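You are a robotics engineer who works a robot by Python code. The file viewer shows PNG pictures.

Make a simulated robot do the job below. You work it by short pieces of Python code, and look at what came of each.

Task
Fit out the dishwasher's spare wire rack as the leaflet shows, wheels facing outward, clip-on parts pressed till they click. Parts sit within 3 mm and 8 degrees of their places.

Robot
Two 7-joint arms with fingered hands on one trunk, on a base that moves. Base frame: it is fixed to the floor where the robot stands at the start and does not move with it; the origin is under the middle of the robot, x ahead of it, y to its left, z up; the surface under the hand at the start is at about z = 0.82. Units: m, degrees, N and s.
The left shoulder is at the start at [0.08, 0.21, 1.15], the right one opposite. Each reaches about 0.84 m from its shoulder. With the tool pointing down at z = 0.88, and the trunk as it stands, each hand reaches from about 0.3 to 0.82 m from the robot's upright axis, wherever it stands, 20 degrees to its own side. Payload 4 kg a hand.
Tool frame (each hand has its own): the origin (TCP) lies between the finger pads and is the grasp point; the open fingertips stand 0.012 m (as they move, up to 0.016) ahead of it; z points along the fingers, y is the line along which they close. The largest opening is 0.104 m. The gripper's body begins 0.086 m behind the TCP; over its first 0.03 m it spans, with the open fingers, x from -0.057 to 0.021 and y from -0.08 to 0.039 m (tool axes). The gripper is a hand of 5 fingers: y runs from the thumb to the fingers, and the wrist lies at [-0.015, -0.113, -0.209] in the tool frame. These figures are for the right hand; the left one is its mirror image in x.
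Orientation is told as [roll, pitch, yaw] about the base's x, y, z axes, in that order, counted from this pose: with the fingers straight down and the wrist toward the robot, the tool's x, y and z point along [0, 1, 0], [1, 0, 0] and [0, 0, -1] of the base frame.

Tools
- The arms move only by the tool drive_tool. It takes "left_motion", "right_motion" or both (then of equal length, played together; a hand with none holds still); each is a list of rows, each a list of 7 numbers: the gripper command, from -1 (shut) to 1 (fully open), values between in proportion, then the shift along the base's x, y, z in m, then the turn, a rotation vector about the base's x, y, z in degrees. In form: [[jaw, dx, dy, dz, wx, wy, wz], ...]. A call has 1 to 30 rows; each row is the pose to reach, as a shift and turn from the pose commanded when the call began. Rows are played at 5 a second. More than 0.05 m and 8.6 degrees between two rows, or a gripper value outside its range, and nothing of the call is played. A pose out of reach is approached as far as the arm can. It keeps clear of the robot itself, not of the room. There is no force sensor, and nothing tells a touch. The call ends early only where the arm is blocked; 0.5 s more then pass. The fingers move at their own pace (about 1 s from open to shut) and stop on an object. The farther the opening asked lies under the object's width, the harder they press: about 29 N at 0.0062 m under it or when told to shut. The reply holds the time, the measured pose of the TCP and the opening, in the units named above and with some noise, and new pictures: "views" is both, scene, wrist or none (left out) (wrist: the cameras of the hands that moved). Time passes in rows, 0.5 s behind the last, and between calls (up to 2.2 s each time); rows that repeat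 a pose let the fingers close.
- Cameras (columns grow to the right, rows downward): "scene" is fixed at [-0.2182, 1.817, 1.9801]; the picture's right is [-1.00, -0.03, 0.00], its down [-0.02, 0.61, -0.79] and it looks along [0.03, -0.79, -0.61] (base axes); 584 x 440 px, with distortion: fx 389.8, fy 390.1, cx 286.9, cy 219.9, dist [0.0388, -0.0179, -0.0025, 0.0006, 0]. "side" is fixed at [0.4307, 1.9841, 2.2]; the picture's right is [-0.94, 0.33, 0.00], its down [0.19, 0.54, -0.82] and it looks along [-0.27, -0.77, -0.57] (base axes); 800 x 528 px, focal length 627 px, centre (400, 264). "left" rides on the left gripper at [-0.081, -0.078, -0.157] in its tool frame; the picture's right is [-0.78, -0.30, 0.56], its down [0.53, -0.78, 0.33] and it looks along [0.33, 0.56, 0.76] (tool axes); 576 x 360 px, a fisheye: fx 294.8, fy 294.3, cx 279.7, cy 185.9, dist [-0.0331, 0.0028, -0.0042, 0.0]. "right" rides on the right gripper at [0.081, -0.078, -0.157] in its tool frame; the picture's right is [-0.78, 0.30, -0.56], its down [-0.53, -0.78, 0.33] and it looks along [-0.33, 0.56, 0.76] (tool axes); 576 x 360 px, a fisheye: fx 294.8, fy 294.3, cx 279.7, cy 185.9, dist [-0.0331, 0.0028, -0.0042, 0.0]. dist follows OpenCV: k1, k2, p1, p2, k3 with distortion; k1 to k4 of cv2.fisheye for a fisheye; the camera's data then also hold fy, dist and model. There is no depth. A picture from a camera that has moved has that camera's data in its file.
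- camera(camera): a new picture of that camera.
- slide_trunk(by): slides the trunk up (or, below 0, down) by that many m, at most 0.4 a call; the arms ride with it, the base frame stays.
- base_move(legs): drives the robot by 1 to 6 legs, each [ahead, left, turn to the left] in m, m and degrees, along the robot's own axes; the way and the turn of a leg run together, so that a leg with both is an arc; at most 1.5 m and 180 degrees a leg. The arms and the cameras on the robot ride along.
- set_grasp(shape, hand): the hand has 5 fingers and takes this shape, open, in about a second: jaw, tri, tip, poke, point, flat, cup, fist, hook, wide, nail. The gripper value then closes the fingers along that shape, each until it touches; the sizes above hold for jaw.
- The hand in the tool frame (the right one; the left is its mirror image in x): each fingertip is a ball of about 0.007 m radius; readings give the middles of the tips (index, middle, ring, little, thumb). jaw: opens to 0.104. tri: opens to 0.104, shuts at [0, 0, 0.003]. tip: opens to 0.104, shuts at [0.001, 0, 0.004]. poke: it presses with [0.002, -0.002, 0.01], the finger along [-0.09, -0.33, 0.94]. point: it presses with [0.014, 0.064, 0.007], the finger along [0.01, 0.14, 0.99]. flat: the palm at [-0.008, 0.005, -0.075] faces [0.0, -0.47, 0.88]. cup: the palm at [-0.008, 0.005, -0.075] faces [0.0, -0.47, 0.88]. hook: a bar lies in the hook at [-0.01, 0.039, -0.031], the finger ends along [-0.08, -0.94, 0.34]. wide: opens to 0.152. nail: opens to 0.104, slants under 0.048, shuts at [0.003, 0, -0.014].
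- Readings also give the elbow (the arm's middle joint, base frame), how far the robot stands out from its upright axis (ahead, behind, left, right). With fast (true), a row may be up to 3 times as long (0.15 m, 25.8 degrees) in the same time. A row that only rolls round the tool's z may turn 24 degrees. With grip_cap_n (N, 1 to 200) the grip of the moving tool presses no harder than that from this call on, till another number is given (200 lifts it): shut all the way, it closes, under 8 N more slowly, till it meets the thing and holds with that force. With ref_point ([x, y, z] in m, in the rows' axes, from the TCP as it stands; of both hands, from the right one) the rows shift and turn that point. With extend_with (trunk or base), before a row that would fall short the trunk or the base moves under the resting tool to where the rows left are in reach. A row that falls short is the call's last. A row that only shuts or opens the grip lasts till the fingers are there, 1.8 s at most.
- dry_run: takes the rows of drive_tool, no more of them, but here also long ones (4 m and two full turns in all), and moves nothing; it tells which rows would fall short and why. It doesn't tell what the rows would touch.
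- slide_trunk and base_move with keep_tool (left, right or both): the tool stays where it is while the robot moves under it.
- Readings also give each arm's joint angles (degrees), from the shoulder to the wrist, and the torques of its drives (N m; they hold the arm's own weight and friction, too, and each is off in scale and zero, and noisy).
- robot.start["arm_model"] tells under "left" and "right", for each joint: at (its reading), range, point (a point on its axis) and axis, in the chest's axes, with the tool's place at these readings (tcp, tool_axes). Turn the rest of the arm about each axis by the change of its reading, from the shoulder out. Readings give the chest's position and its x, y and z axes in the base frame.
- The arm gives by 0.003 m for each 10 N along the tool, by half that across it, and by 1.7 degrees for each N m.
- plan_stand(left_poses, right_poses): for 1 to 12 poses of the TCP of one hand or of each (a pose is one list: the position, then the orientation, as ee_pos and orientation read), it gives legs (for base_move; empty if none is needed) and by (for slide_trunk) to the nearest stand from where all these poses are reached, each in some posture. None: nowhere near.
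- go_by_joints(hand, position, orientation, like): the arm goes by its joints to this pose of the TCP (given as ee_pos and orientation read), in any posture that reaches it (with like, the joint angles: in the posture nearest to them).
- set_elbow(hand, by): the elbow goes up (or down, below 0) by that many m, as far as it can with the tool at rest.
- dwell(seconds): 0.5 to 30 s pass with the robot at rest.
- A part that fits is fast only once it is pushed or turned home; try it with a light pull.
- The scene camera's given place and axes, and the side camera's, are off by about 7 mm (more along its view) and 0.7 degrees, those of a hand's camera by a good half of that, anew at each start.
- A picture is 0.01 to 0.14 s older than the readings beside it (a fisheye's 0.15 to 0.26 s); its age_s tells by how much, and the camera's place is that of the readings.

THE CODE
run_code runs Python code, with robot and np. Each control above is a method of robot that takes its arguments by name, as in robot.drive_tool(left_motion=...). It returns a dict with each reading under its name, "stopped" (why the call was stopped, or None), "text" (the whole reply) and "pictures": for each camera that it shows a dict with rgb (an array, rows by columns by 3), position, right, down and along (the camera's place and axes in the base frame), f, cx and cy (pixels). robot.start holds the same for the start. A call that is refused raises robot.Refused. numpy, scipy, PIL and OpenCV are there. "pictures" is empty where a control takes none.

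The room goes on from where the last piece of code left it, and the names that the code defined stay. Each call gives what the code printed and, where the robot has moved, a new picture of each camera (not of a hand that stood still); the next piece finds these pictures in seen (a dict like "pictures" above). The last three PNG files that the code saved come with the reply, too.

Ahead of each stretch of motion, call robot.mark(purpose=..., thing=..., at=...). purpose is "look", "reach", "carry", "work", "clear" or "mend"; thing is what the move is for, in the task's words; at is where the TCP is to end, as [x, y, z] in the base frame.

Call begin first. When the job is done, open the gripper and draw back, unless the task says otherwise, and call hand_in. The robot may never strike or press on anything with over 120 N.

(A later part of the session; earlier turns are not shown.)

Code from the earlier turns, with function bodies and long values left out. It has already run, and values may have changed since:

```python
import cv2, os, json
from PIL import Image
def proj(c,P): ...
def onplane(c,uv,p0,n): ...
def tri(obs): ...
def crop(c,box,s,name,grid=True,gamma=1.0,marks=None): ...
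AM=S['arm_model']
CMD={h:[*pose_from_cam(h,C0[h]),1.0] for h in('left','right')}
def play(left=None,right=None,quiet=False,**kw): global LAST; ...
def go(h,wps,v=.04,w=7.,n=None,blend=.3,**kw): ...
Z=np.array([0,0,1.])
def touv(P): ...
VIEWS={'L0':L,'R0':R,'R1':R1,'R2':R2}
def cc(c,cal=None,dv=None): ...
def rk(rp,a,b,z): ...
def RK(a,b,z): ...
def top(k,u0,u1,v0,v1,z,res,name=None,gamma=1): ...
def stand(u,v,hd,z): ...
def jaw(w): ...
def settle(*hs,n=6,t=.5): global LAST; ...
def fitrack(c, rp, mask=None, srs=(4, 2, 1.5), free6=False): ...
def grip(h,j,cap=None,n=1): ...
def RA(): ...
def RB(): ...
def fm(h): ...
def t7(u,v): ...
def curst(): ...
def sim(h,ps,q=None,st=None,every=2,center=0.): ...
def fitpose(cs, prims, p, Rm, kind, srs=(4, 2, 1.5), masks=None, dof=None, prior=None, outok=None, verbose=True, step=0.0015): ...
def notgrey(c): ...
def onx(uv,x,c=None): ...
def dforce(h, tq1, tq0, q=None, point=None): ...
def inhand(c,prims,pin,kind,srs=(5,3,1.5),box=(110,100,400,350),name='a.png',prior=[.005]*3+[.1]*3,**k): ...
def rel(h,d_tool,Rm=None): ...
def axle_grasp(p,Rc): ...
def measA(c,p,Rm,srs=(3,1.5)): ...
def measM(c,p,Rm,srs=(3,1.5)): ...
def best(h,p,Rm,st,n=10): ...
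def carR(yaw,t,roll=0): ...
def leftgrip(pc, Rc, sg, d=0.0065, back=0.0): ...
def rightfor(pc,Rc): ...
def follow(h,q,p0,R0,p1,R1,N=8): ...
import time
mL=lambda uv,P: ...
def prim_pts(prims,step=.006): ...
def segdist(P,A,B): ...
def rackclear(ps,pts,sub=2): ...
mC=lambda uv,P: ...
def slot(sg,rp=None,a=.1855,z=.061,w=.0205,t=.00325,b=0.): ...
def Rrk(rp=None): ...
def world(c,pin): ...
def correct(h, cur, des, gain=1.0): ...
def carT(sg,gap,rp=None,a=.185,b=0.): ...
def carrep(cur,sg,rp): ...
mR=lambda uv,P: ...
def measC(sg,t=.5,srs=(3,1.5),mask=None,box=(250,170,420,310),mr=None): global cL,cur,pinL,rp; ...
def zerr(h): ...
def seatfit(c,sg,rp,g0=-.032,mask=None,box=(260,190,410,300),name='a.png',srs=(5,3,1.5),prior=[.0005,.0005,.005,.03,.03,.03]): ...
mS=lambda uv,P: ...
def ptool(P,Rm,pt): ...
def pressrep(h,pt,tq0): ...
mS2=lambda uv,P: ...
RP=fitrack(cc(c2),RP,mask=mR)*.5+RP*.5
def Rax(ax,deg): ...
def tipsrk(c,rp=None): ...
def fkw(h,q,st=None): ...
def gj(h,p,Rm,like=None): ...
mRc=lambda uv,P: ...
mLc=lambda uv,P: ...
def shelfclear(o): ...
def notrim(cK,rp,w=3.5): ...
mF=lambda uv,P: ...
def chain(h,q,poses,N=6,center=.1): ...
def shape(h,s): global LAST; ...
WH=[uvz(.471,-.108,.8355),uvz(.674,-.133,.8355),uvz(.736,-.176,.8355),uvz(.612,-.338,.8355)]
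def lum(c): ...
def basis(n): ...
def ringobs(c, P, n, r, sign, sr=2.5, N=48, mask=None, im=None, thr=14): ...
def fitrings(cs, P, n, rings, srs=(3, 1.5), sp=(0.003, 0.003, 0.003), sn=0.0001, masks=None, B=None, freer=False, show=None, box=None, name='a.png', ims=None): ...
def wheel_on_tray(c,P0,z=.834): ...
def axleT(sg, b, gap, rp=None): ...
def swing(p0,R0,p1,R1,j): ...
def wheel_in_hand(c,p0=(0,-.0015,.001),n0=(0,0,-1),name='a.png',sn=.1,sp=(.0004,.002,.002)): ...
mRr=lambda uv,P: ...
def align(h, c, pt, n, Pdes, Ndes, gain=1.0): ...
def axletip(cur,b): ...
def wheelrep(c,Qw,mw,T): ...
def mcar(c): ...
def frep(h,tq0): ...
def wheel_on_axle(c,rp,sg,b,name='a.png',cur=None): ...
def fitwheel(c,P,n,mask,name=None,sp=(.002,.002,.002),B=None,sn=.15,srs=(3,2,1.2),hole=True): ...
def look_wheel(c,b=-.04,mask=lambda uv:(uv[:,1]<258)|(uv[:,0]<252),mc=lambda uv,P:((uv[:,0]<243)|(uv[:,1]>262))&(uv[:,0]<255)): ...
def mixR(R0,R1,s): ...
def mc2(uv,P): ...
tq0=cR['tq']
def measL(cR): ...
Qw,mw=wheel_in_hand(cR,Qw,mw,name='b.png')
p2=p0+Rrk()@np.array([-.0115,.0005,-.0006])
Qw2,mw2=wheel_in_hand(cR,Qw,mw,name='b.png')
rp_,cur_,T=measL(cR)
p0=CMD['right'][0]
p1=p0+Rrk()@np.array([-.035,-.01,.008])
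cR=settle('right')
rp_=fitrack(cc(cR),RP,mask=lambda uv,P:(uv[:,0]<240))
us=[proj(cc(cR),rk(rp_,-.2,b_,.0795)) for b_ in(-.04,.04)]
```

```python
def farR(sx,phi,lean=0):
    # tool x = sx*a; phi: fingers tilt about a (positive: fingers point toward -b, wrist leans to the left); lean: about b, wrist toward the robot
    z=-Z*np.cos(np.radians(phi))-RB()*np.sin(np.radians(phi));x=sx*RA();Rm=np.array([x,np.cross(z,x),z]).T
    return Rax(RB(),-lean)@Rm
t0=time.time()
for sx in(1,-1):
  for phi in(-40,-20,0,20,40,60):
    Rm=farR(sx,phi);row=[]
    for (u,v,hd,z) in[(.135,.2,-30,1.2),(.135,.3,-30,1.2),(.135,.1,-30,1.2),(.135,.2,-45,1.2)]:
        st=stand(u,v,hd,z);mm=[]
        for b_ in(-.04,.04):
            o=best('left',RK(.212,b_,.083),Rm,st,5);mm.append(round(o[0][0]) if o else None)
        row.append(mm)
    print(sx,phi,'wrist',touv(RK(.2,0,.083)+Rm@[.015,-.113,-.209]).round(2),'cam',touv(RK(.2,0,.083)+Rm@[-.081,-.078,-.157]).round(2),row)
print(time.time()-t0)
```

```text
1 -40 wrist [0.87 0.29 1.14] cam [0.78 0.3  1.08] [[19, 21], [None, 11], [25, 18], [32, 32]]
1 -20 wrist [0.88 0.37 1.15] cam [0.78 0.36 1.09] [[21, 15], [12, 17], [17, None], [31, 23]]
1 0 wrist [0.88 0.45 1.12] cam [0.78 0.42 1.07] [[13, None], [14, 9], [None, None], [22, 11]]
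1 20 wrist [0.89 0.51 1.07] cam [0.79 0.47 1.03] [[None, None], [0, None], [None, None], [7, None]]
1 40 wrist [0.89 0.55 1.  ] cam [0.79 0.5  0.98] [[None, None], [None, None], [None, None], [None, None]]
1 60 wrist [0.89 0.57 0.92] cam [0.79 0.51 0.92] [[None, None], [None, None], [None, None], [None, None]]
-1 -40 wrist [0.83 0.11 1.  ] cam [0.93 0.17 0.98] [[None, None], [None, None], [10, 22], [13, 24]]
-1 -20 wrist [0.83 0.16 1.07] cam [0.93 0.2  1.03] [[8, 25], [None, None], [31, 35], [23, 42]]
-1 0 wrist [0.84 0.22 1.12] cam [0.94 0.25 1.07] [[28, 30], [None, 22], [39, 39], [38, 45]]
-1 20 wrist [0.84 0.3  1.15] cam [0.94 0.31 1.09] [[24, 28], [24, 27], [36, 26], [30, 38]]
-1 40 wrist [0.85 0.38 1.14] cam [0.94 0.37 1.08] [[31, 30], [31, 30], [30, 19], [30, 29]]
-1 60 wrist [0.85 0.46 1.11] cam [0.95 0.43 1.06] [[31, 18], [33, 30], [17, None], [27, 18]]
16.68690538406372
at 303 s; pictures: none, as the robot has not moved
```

```python
ks=[k for k in VIEWS if k[0]=='R']
def sheet(ks,name,cols=8,w=240):
    h=int(w*360/576);rows=(len(ks)+cols-1)//cols;o=np.zeros((rows*h,cols*w,3),np.uint8)
    for i,k in enumerate(ks):
        im=cv2.resize(np.clip(VIEWS[k]['rgb'],0,255).astype(np.uint8),(w,h),interpolation=cv2.INTER_AREA);cv2.putText(im,k,(3,14),0,.5,(255,255,0),2);o[i//cols*h:i//cols*h+h,i%cols*w:i%cols*w+w]=im
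    Image.fromarray(o).save(name)
sheet(ks,'a.png');sheet([k for k in VIEWS if k[0]=='L'],'b.png')
for k,c in VIEWS.items():
    if 'tips' in c and c['tips'][1,2]<-.02: print(k,c['w'],(c['tips']*1e3).round(0).tolist())
```

```text
R10 0.0495 [[1.0, 31.0, -13.0], [-8.0, -4.0, -47.0], [-26.0, -7.0, -55.0], [-36.0, -8.0, -63.0], [1.0, -32.0, -14.0]]
R11 0.0483 [[1.0, 31.0, -13.0], [-8.0, -4.0, -47.0], [-26.0, -7.0, -55.0], [-36.0, -8.0, -63.0], [1.0, -32.0, -14.0]]
R12 0.0483 [[1.0, 31.0, -13.0], [-8.0, -4.0, -47.0], [-26.0, -7.0, -55.0], [-36.0, -8.0, -63.0], [0.0, -33.0, -14.0]]
R13 0.0347 [[1.0, 24.0, -14.0], [-9.0, -2.0, -57.0], [-25.0, -6.0, -64.0], [-35.0, -7.0, -69.0], [2.0, -26.0, -15.0]]
R14 0.0337 [[1.0, 24.0, -14.0], [-8.0, -2.0, -58.0], [-26.0, -4.0, -66.0], [-37.0, -6.0, -71.0], [2.0, -26.0, -15.0]]
R15 0.0324 [[2.0, 23.0, -13.0], [-8.0, -2.0, -58.0], [-26.0, -4.0, -66.0], [-37.0, -6.0, -71.0], [2.0, -26.0, -14.0]]
R20 0.0191 [[0.0, 16.0, 5.0], [-9.0, -4.0, -47.0], [-24.0, -7.0, -56.0], [-35.0, -8.0, -62.0], [-0.0, -18.0, 2.0]]
R21 0.0183 [[0.0, 15.0, 2.0], [-8.0, -4.0, -48.0], [-24.0, -7.0, -56.0], [-35.0, -8.0, -62.0], [0.0, -14.0, 3.0]]
R22 0.0132 [[0.0, 15.0, 4.0], [-8.0, -4.0, -48.0], [-25.0, -7.0, -55.0], [-36.0, -8.0, -61.0], [0.0, -16.0, 3.0]]
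R23 0.0032 [[5.0, 6.0, 4.0], [-9.0, -4.0, -52.0], [-25.0, -7.0, -59.0], [-36.0, -8.0, -65.0], [-0.0, -11.0, 3.0]]
R24 0.0019 [[2.0, 3.0, 3.0], [-9.0, -2.0, -59.0], [-25.0, -4.0, -66.0], [-36.0, -5.0, -70.0], [1.0, -8.0, 1.0]]
R25 0.0935 [[-0.0, 54.0, 4.0], [-8.0, -4.0, -47.0], [-25.0, -6.0, -55.0], [-37.0, -8.0, -63.0], [-0.0, -56.0, 3.0]]
R26 0.0935 [[-0.0, 54.0, 4.0], [-8.0, -4.0, -47.0], [-25.0, -6.0, -55.0], [-37.0, -8.0, -63.0], [-0.0, -56.0, 3.0]]
R27 0.0853 [[1.0, 48.0, 4.0], [-8.0, -4.0, -52.0], [-25.0, -8.0, -60.0], [-36.0, -7.0, -66.0], [0.0, -50.0, 3.0]]
R28 0.0842 [[0.0, 49.0, 4.0], [-8.0, -2.0, -59.0], [-25.0, -5.0, -64.0], [-37.0, -5.0, -71.0], [-1.0, -49.0, 3.0]]
R29 0.0869 [[0.0, 48.0, 5.0], [-8.0, -2.0, -59.0], [-25.0, -4.0, -66.0], [-37.0, -5.0, -71.0], [0.0, -51.0, 3.0]]
R30 0.0864 [[0.0, 48.0, 5.0], [-8.0, -2.0, -59.0], [-25.0, -4.0, -66.0], [-37.0, -5.0, -71.0], [0.0, -51.0, 3.0]]
R32 0.102 [[1.0, 57.0, 4.0], [-8.0, -4.0, -47.0], [-26.0, -7.0, -56.0], [-37.0, -10.0, -61.0], [-0.0, -60.0, 2.0]]
R33 0.0947 [[1.0, 55.0, 3.0], [-8.0, -4.0, -47.0], [-26.0, -7.0, -56.0], [-37.0, -10.0, -61.0], [0.0, -56.0, 3.0]]
R34 0.0929 [[-1.0, 48.0, 5.0], [-8.0, -2.0, -58.0], [-25.0, -6.0, -65.0], [-37.0, -5.0, -69.0], [0.0, -54.0, 4.0]]
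R35 0.0921 [[-1.0, 48.0, 5.0], [-8.0, -2.0, -58.0], [-26.0, -4.0, -66.0], [-37.0, -5.0, -69.0], [-1.0, -52.0, 3.0]]
R36 0.0926 [[-1.0, 48.0, 5.0], [-8.0, -2.0, -58.0], [-26.0, -4.0, -66.0], [-37.0, -5.0, -69.0], [0.0, -53.0, 4.0]]
at 303 s; pictures: a.png, b.png
```

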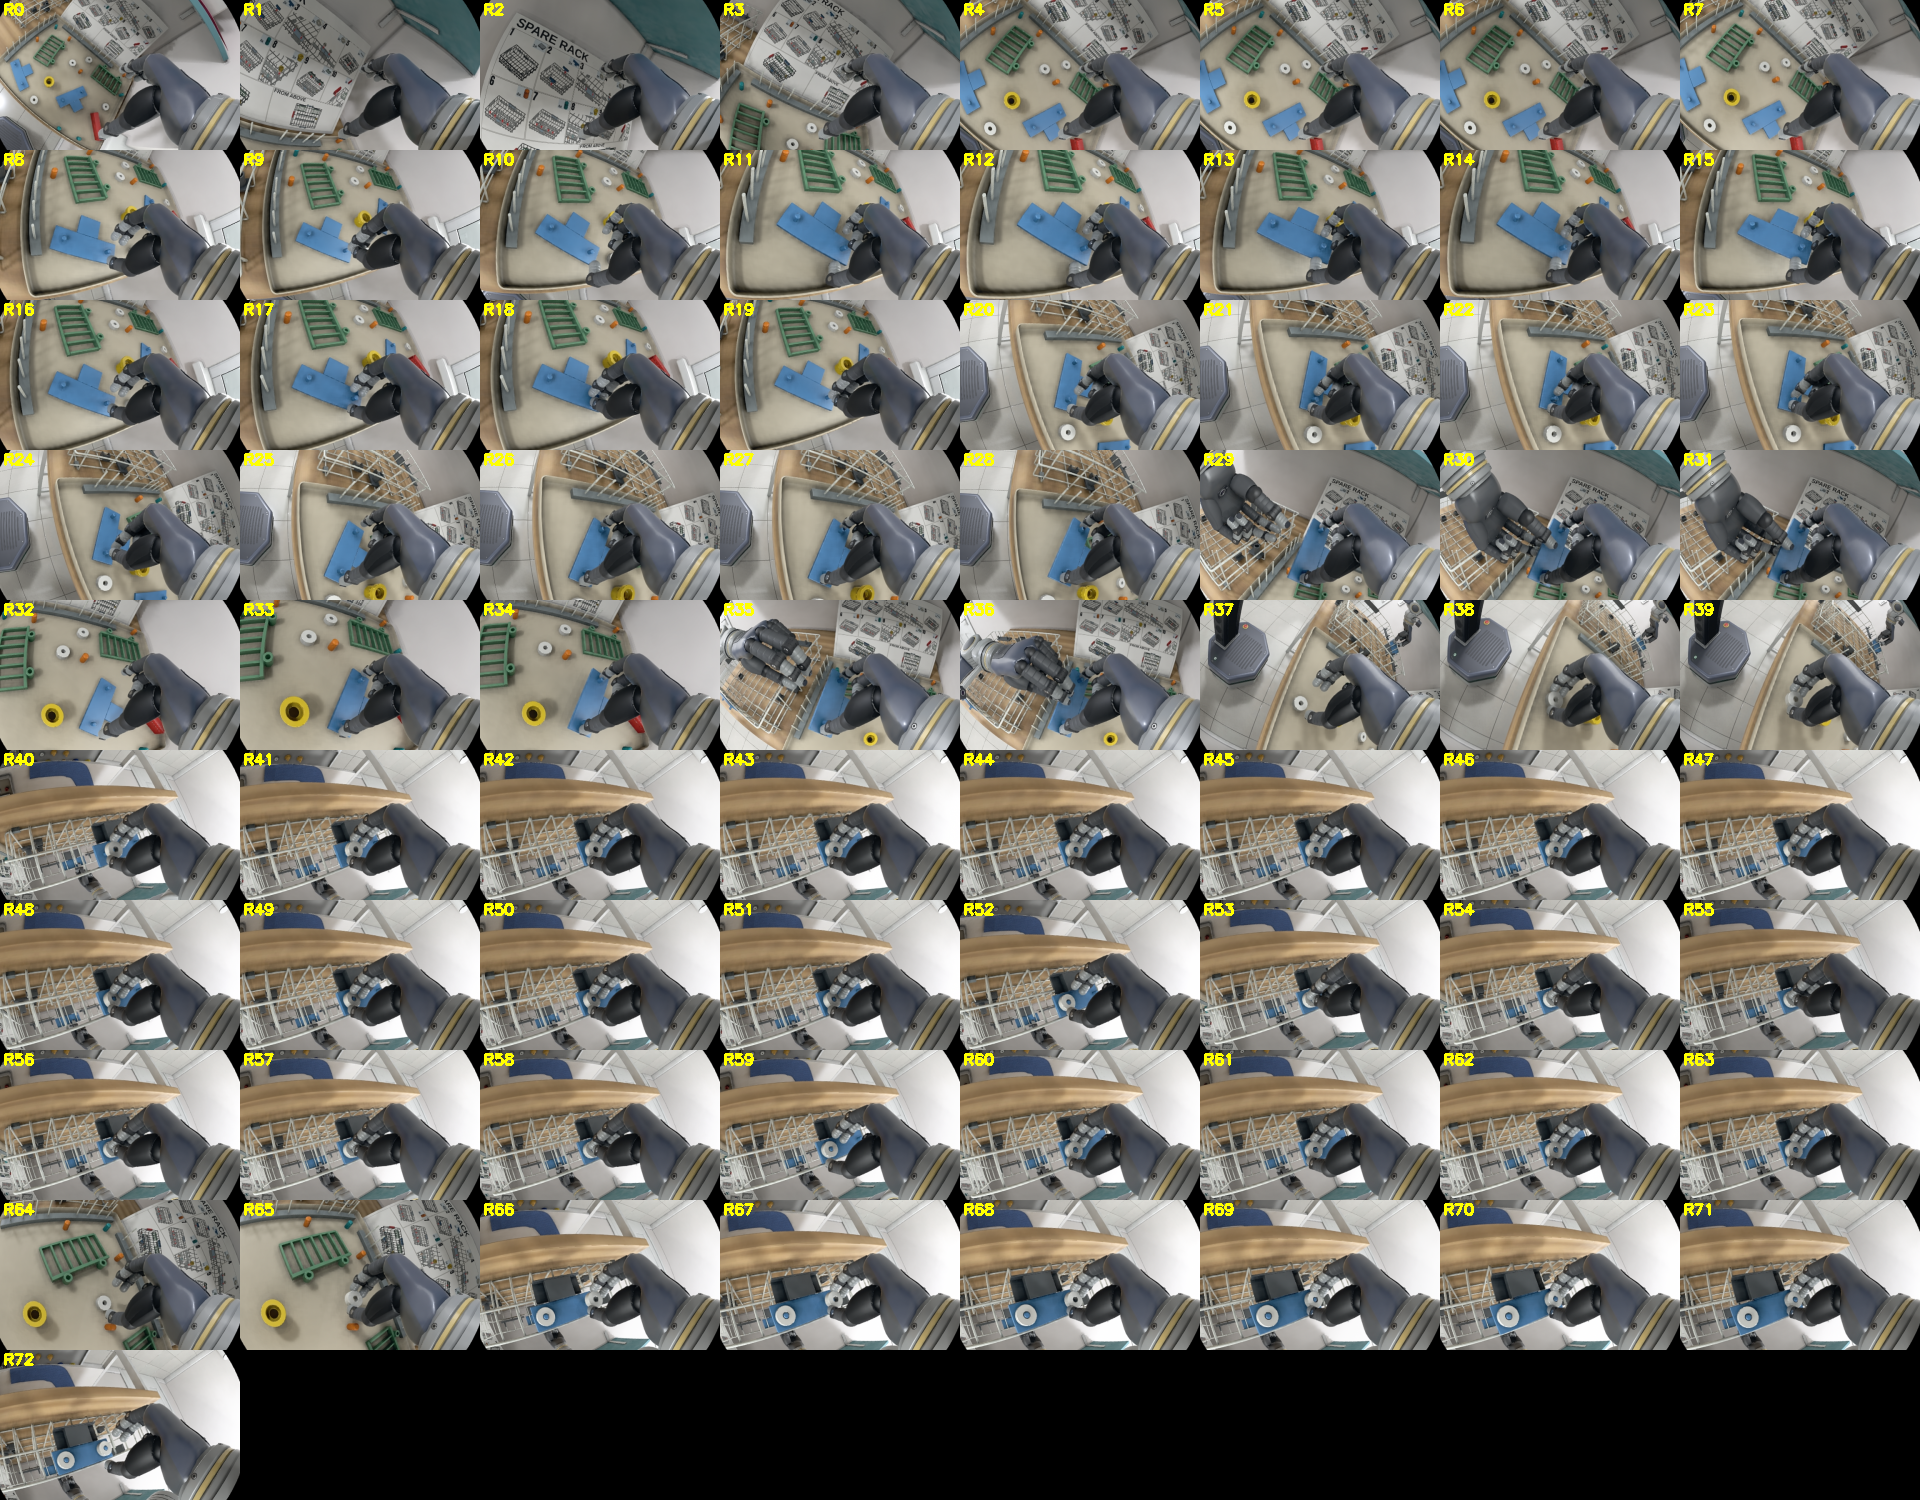

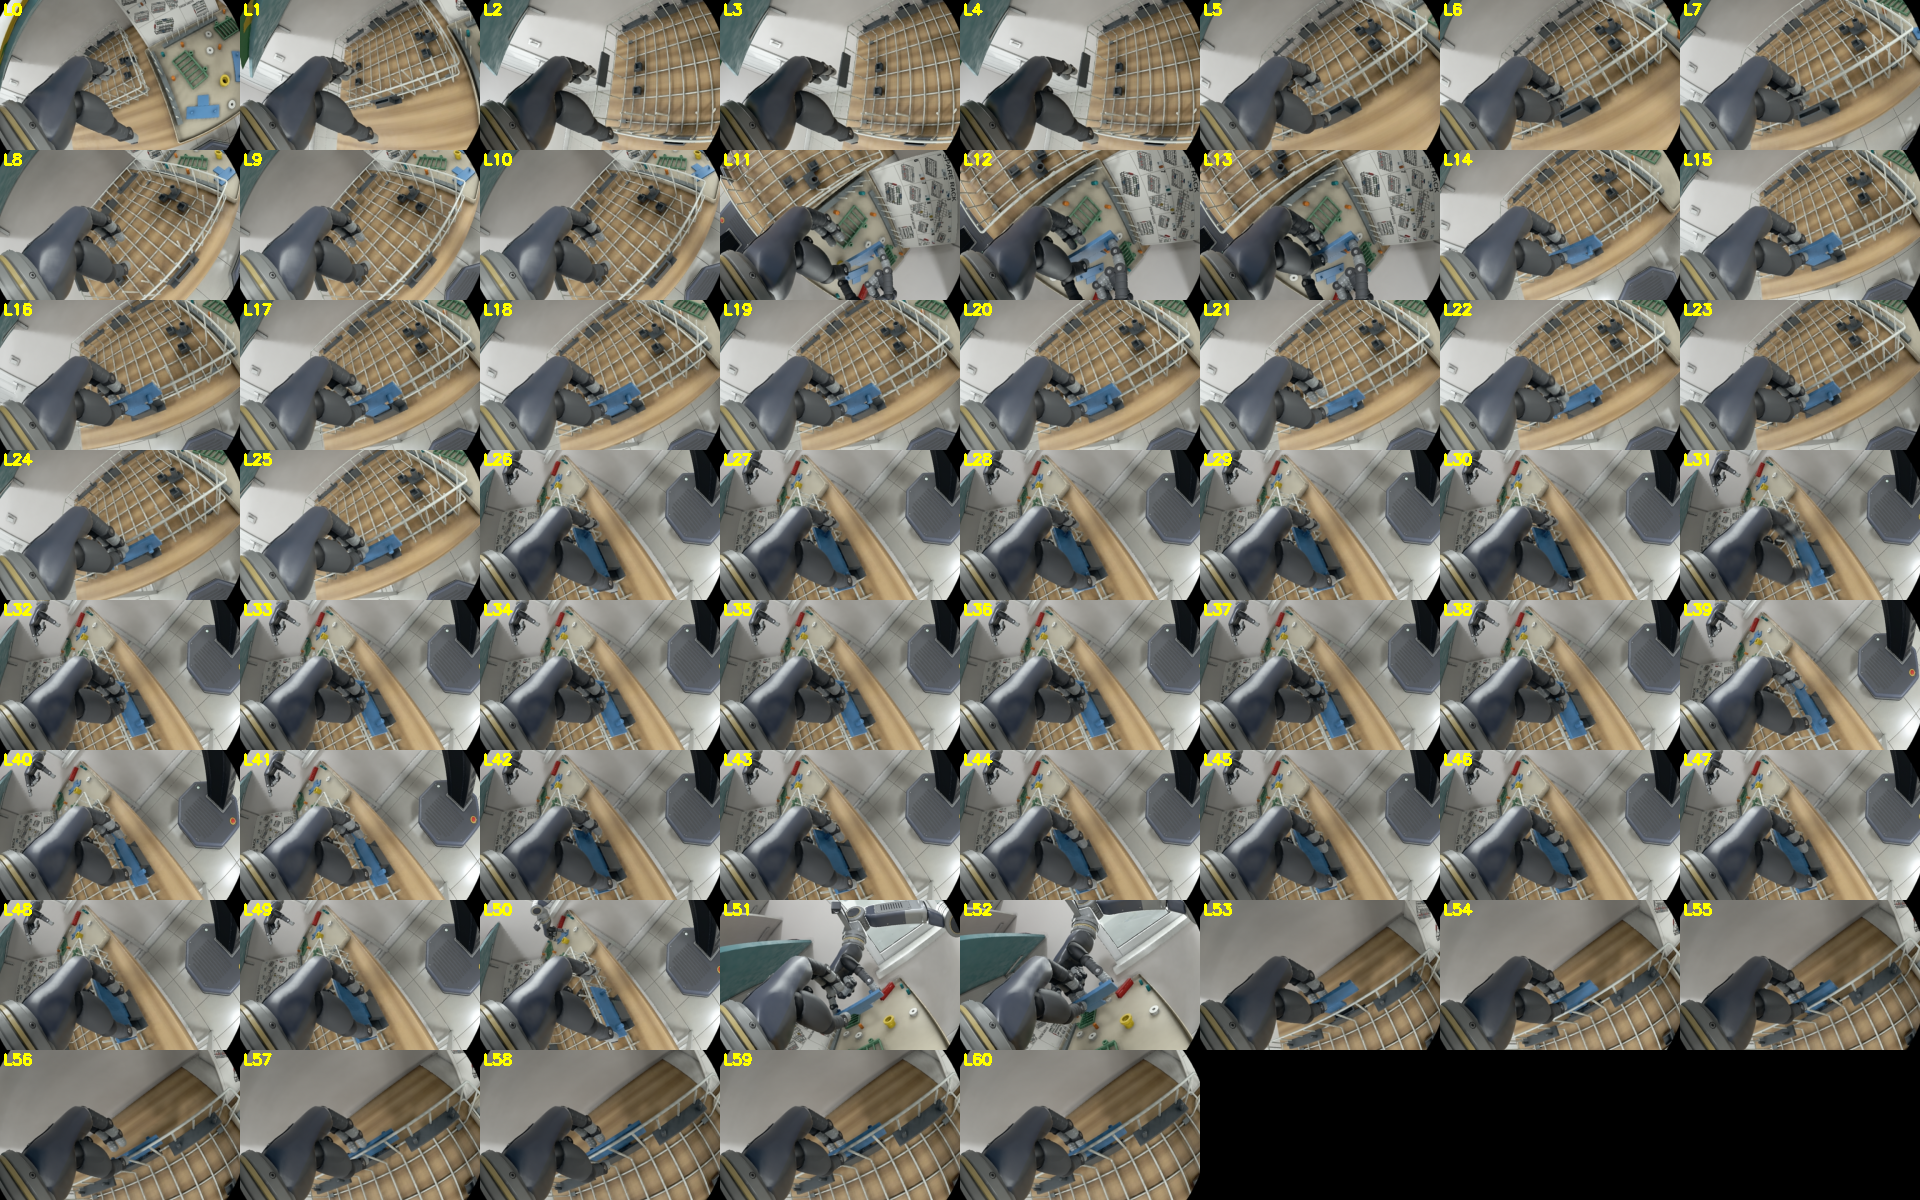

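```python
def toolgrid(c,pose,box,s,name,xs=(0,),hand='right'):
    tp,tR=pose;marks=[]
    for x in xs:
        for y in np.arange(-.06,.061,.02): marks.append(tp+np.c_[np.full(12,x),np.full(12,y),np.linspace(-.1,0,12)]@tR.T)
        for z in np.arange(-.1,.001,.02): marks.append(tp+np.c_[np.full(12,x),np.linspace(-.06,.06,12),np.full(12,z)]@tR.T)
    return crop(c,box,s,name,marks=marks,gamma=.7)
for k in['L11','L12','L13','L51','L52','R29','R30','R31','R35','R36']:
    c=VIEWS[k];print(k,'pose' in c, touv(c['pose'][0]).round(3) if 'pose' in c else None, c.get('w'))
crop(cc('R29'),(0,0,288,240),5,'a.png',gamma=.7)
crop(cc('L51'),(200,0,430,290),4,'b.png',gamma=.7)
crop(cc('R35'),(0,20,288,260),5,'c.png',gamma=.7)
```

```text
L11 True [0.572 0.062 1.015] 0.0333
L12 True [0.585 0.016 0.996] 0.021
L13 False None None
L51 True [0.57  0.036 1.03 ] 0.0348
L52 True [ 0.572 -0.001  0.995] 0.0015
R29 True [ 0.586 -0.006  1.003] 0.0869
R30 True [ 0.586 -0.006  1.003] 0.0864
R31 False None None
R35 True [ 0.574 -0.024  0.997] 0.0921
R36 True [ 0.574 -0.024  0.997] 0.0926
at 303 s; pictures: a.png, b.png, c.png
```

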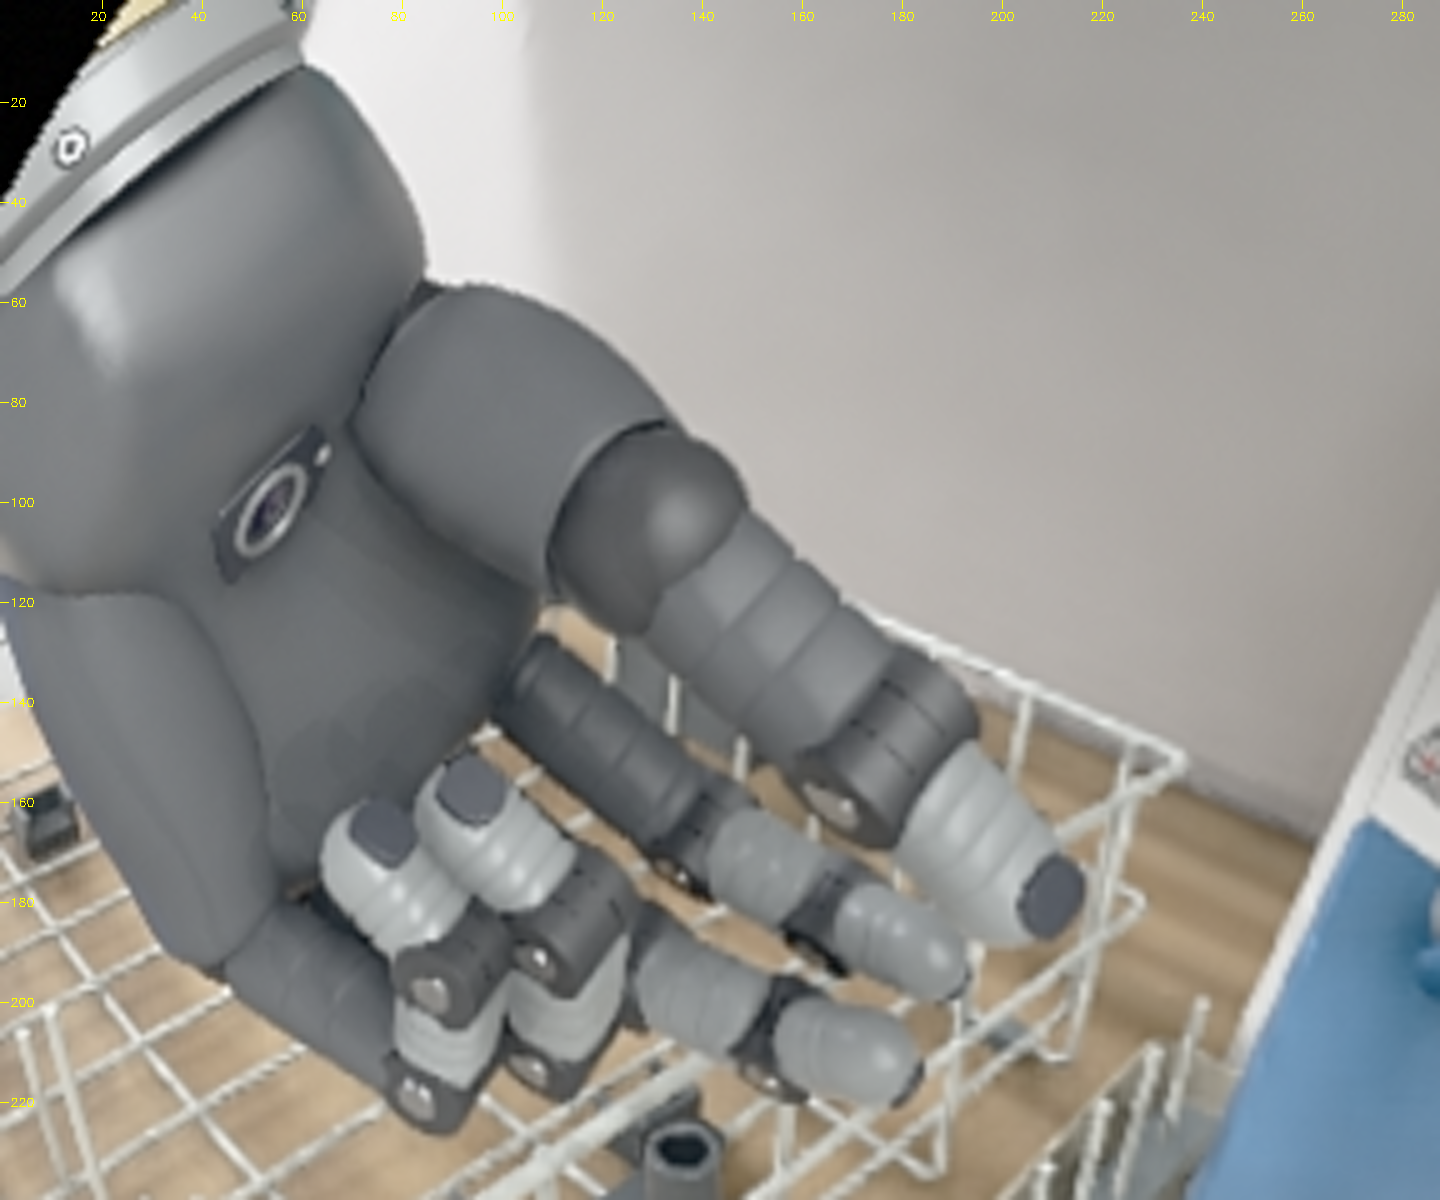

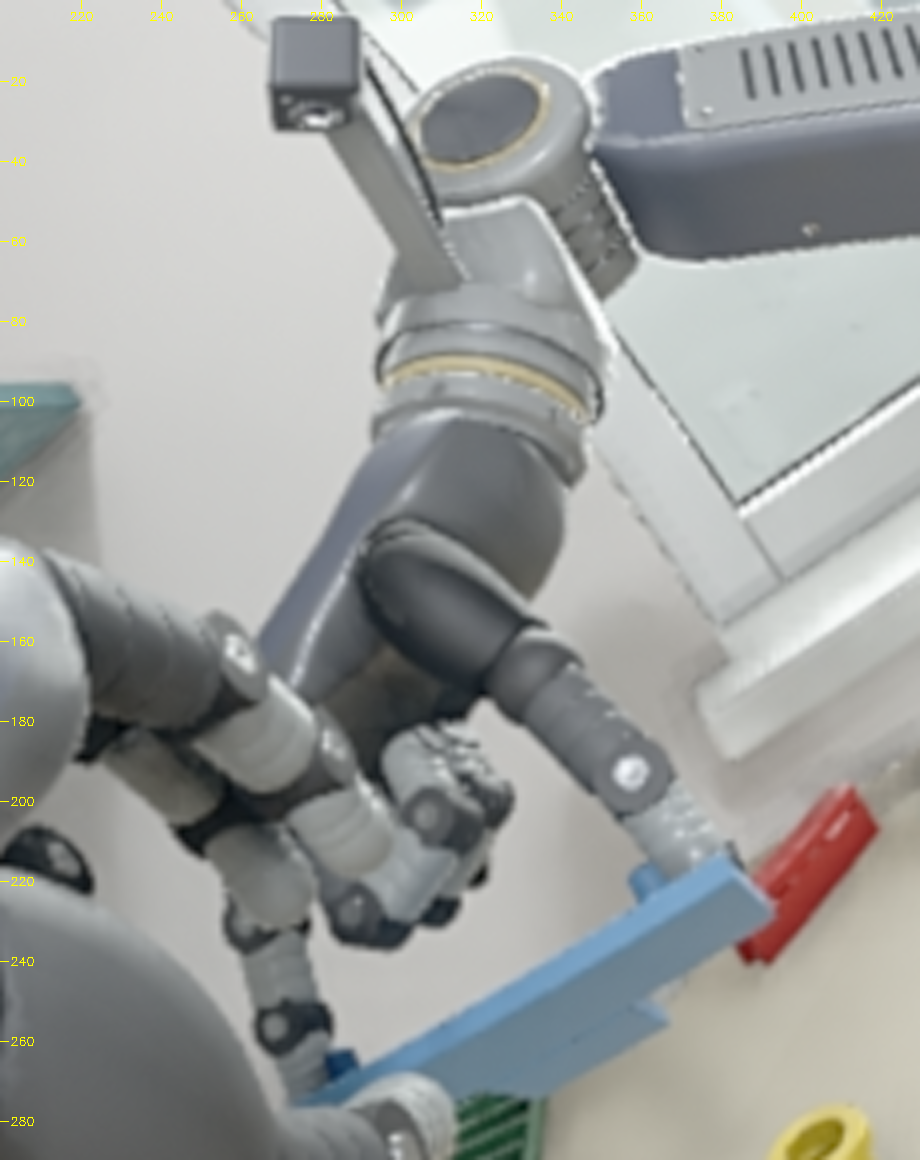

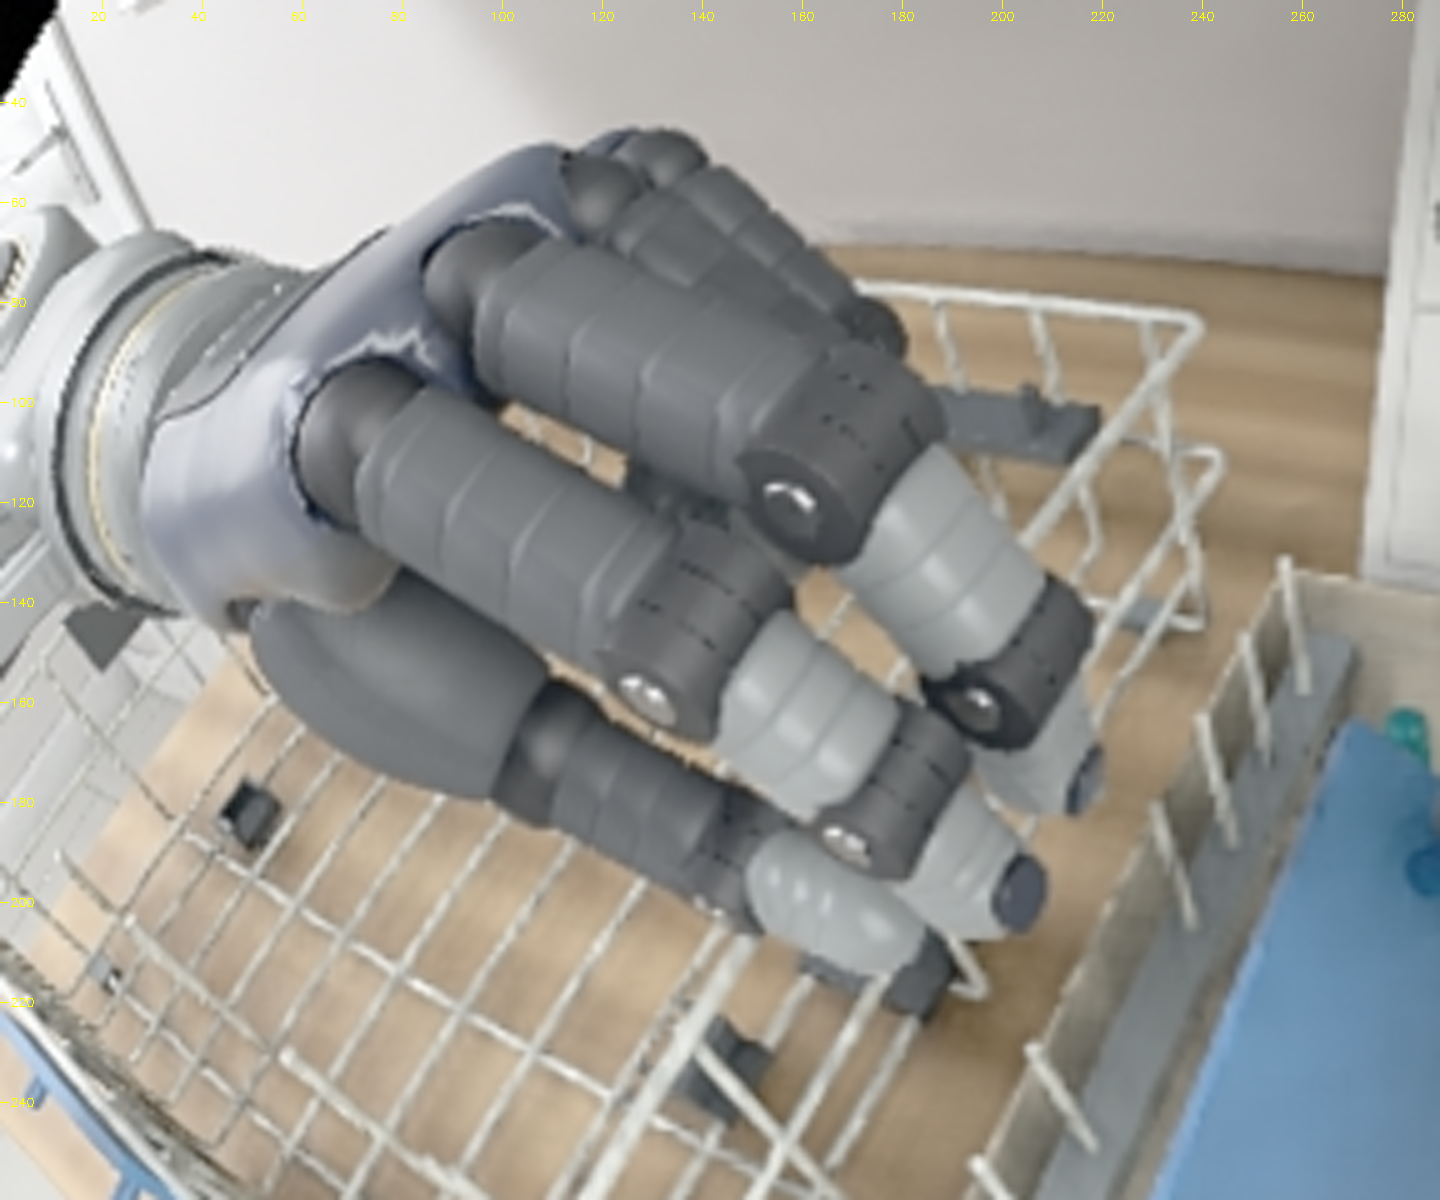

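```python
c=cc('L51');tp,tR=VIEWS['R35']['pose']
for nm,uv,x in[('midPIP',(288,228),0),('midDIP',(305,204),0),('midtip',(302,188),-.008),('midlow',(296,237),-.008),('idxPIP',(261,230),.016),('idxDIP',(267,256),.011),('thIP',(357,193),.010),('thMCP',(334,168),.0),('ringlow',(310,231),-.026),('cam',(279,18),.081)]:
    P=onplane(c,np.array(uv,float),tp+tR[:,0]*x,tR[:,0]);print(nm,((P-tp)@tR*1e3).round(1))
c=cc('R29');tp,tR=VIEWS['L11']['pose'];print(VIEWS['L11']['tips']*1e3)
for nm,uv,x in[('litPIP',(83,219),.05),('litDIP',(85,198),.047),('ringPIP',(106,213),.034),('ringDIP',(107,191),.034),('thIP',(165,159),.010)]:
    P=onplane(c,np.array(uv,float),tp+tR[:,0]*x,tR[:,0]);print(nm,((P-tp)@tR*1e3).round(1))
```

```text
midPIP [ -0.   21.2 -27.2]
midDIP [  0.   -3.2 -38.6]
midtip [ -8.   -4.1 -59. ]
midlow [ -8.   20.7 -18.7]
idxPIP [ 16.   39.5 -31.9]
idxDIP [11.  45.4 -9. ]
thIP [ 10.  -50.9 -16.1]
thMCP [ -0.  -42.2 -53.1]
ringlow [-26.   12.5 -24.1]
cam [  81.   -85.6 -173.1]
[[ -9.   22.9   4.2]
 [  8.6  23.4   3.9]
 [ 25.6  -7.1 -55.3]
 [ 35.5  -8.  -61.6]
 [  0.1 -25.3   2.3]]
litPIP [ 50.   17.4 -43.3]
litDIP [ 47.  -22.5 -41.9]
ringPIP [ 34.   33.8 -34.3]
ringDIP [ 34.  -12.7 -35.6]
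thIP [ 10.  -37.9 -17.2]
at 303 s; pictures: none, as the robot has not moved
```

```python
a=top('R32',.42,.84,-.41,.12,.83,.00045,'a.png',gamma=.8)
crop(cc('R35'),(220,120,420,330),5,'b.png',gamma=.7)
crop(cc('L51'),(330,180,576,360),5,'c.png',gamma=.7)
print([touv(w).round(4) for w in WH])
```

```text
[array([ 0.471 , -0.108 ,  0.8355]), array([ 0.6725, -0.1325,  0.834 ]), array([ 0.736 , -0.176 ,  0.8355]), array([ 0.612 , -0.338 ,  0.8355])]
at 303 s; pictures: a.png, b.png, c.png
```

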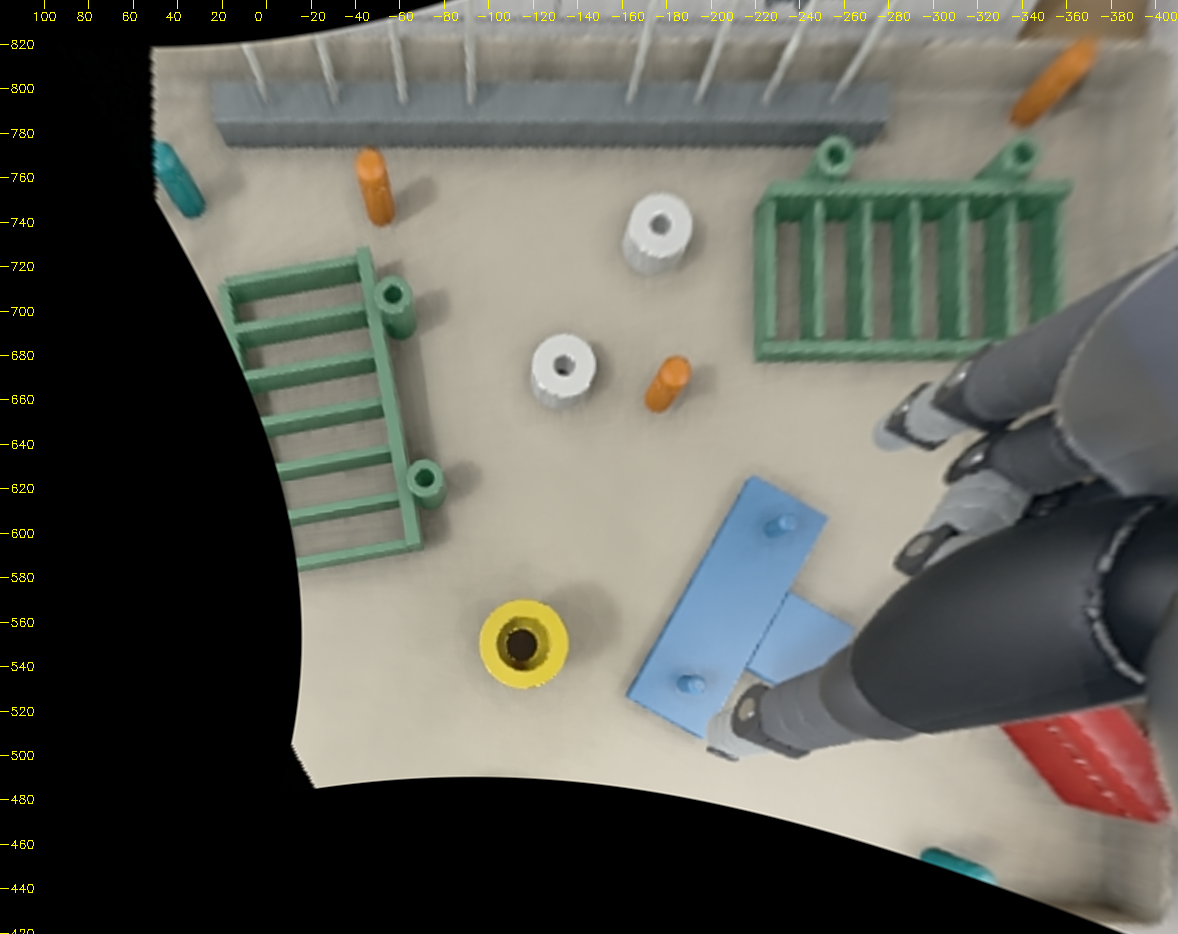

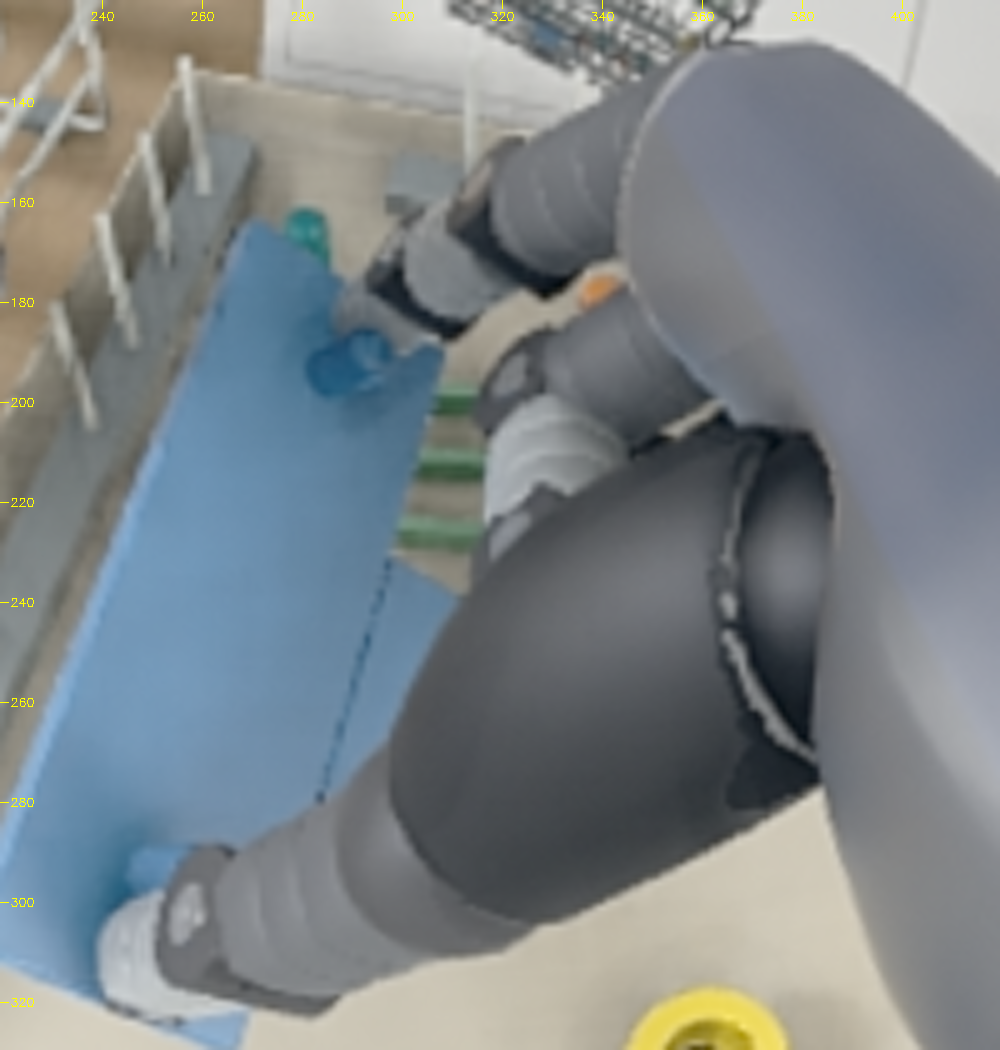

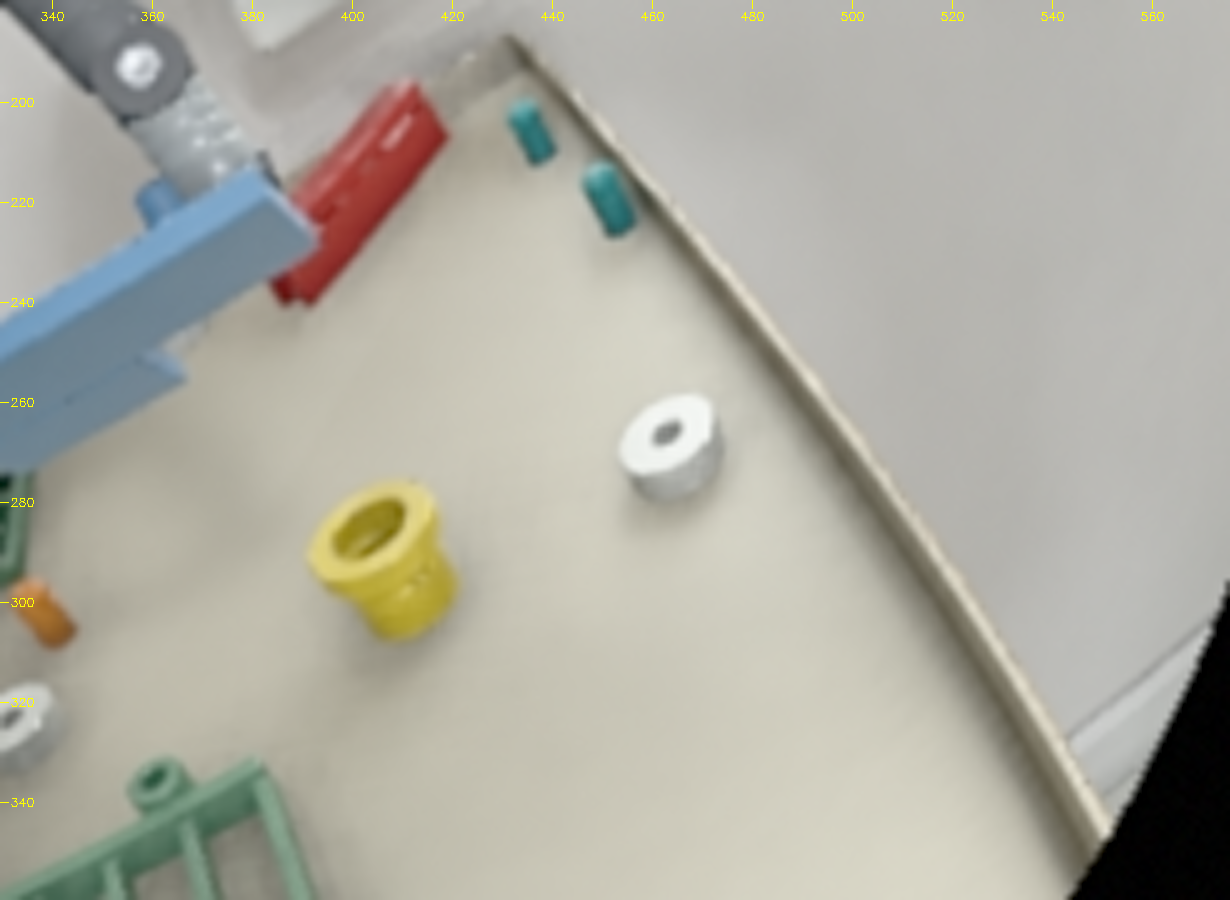

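```python
tp,tR=VIEWS['R35']['pose']
for nm,a_,b_ in[('thIP',(256.7,302.2),(357,192.5)),('iPIP',(314,156),(261,230)),('iDIP',(298,169.5),(267,256)),('mPIP',(321,195),(288,228)),('mDIP',(321,226.5),(305,204)),('thMCP',(300,292),(334,167))]:
    P,e=tri([(cc('R35'),np.array(a_,float)),(cc('L51'),np.array(b_,float))]);print(nm,((P-tp)@tR*1e3).round(1),e)
print(VIEWS['R35']['tips']*1e3)
crop(cc('R22'),(220,120,420,330),5,'a.png',gamma=.7)
crop(cc('R65'),(220,120,420,330),5,'b.png',gamma=.7)
```

```text
thIP [  8.  -50.6 -17.4] [[-0.1, 0.4], [-0.3, 0.1]]
iPIP [ 12.5  42.2 -34.2] [[0.0, 1.0], [-0.7, -0.1]]
iDIP [  8.4  46.9 -10.1] [[-0.0, -0.1], [0.1, 0.0]]
mPIP [ -3.5  23.7 -29.3] [[-0.0, 1.3], [-0.8, 0.0]]
mDIP [ -2.1  -2.4 -39.8] [[-0.0, 0.1], [-0.1, 0.0]]
thMCP [  6.3 -44.3 -50.1] [[0.2, -1.3], [0.6, -0.2]]
[[ -0.7  47.5   4.7]
 [ -8.3  -1.9 -57.9]
 [-25.9  -3.9 -66.2]
 [-37.1  -5.  -69.3]
 [ -0.9 -52.3   3.3]]
at 303 s; pictures: a.png, b.png
```

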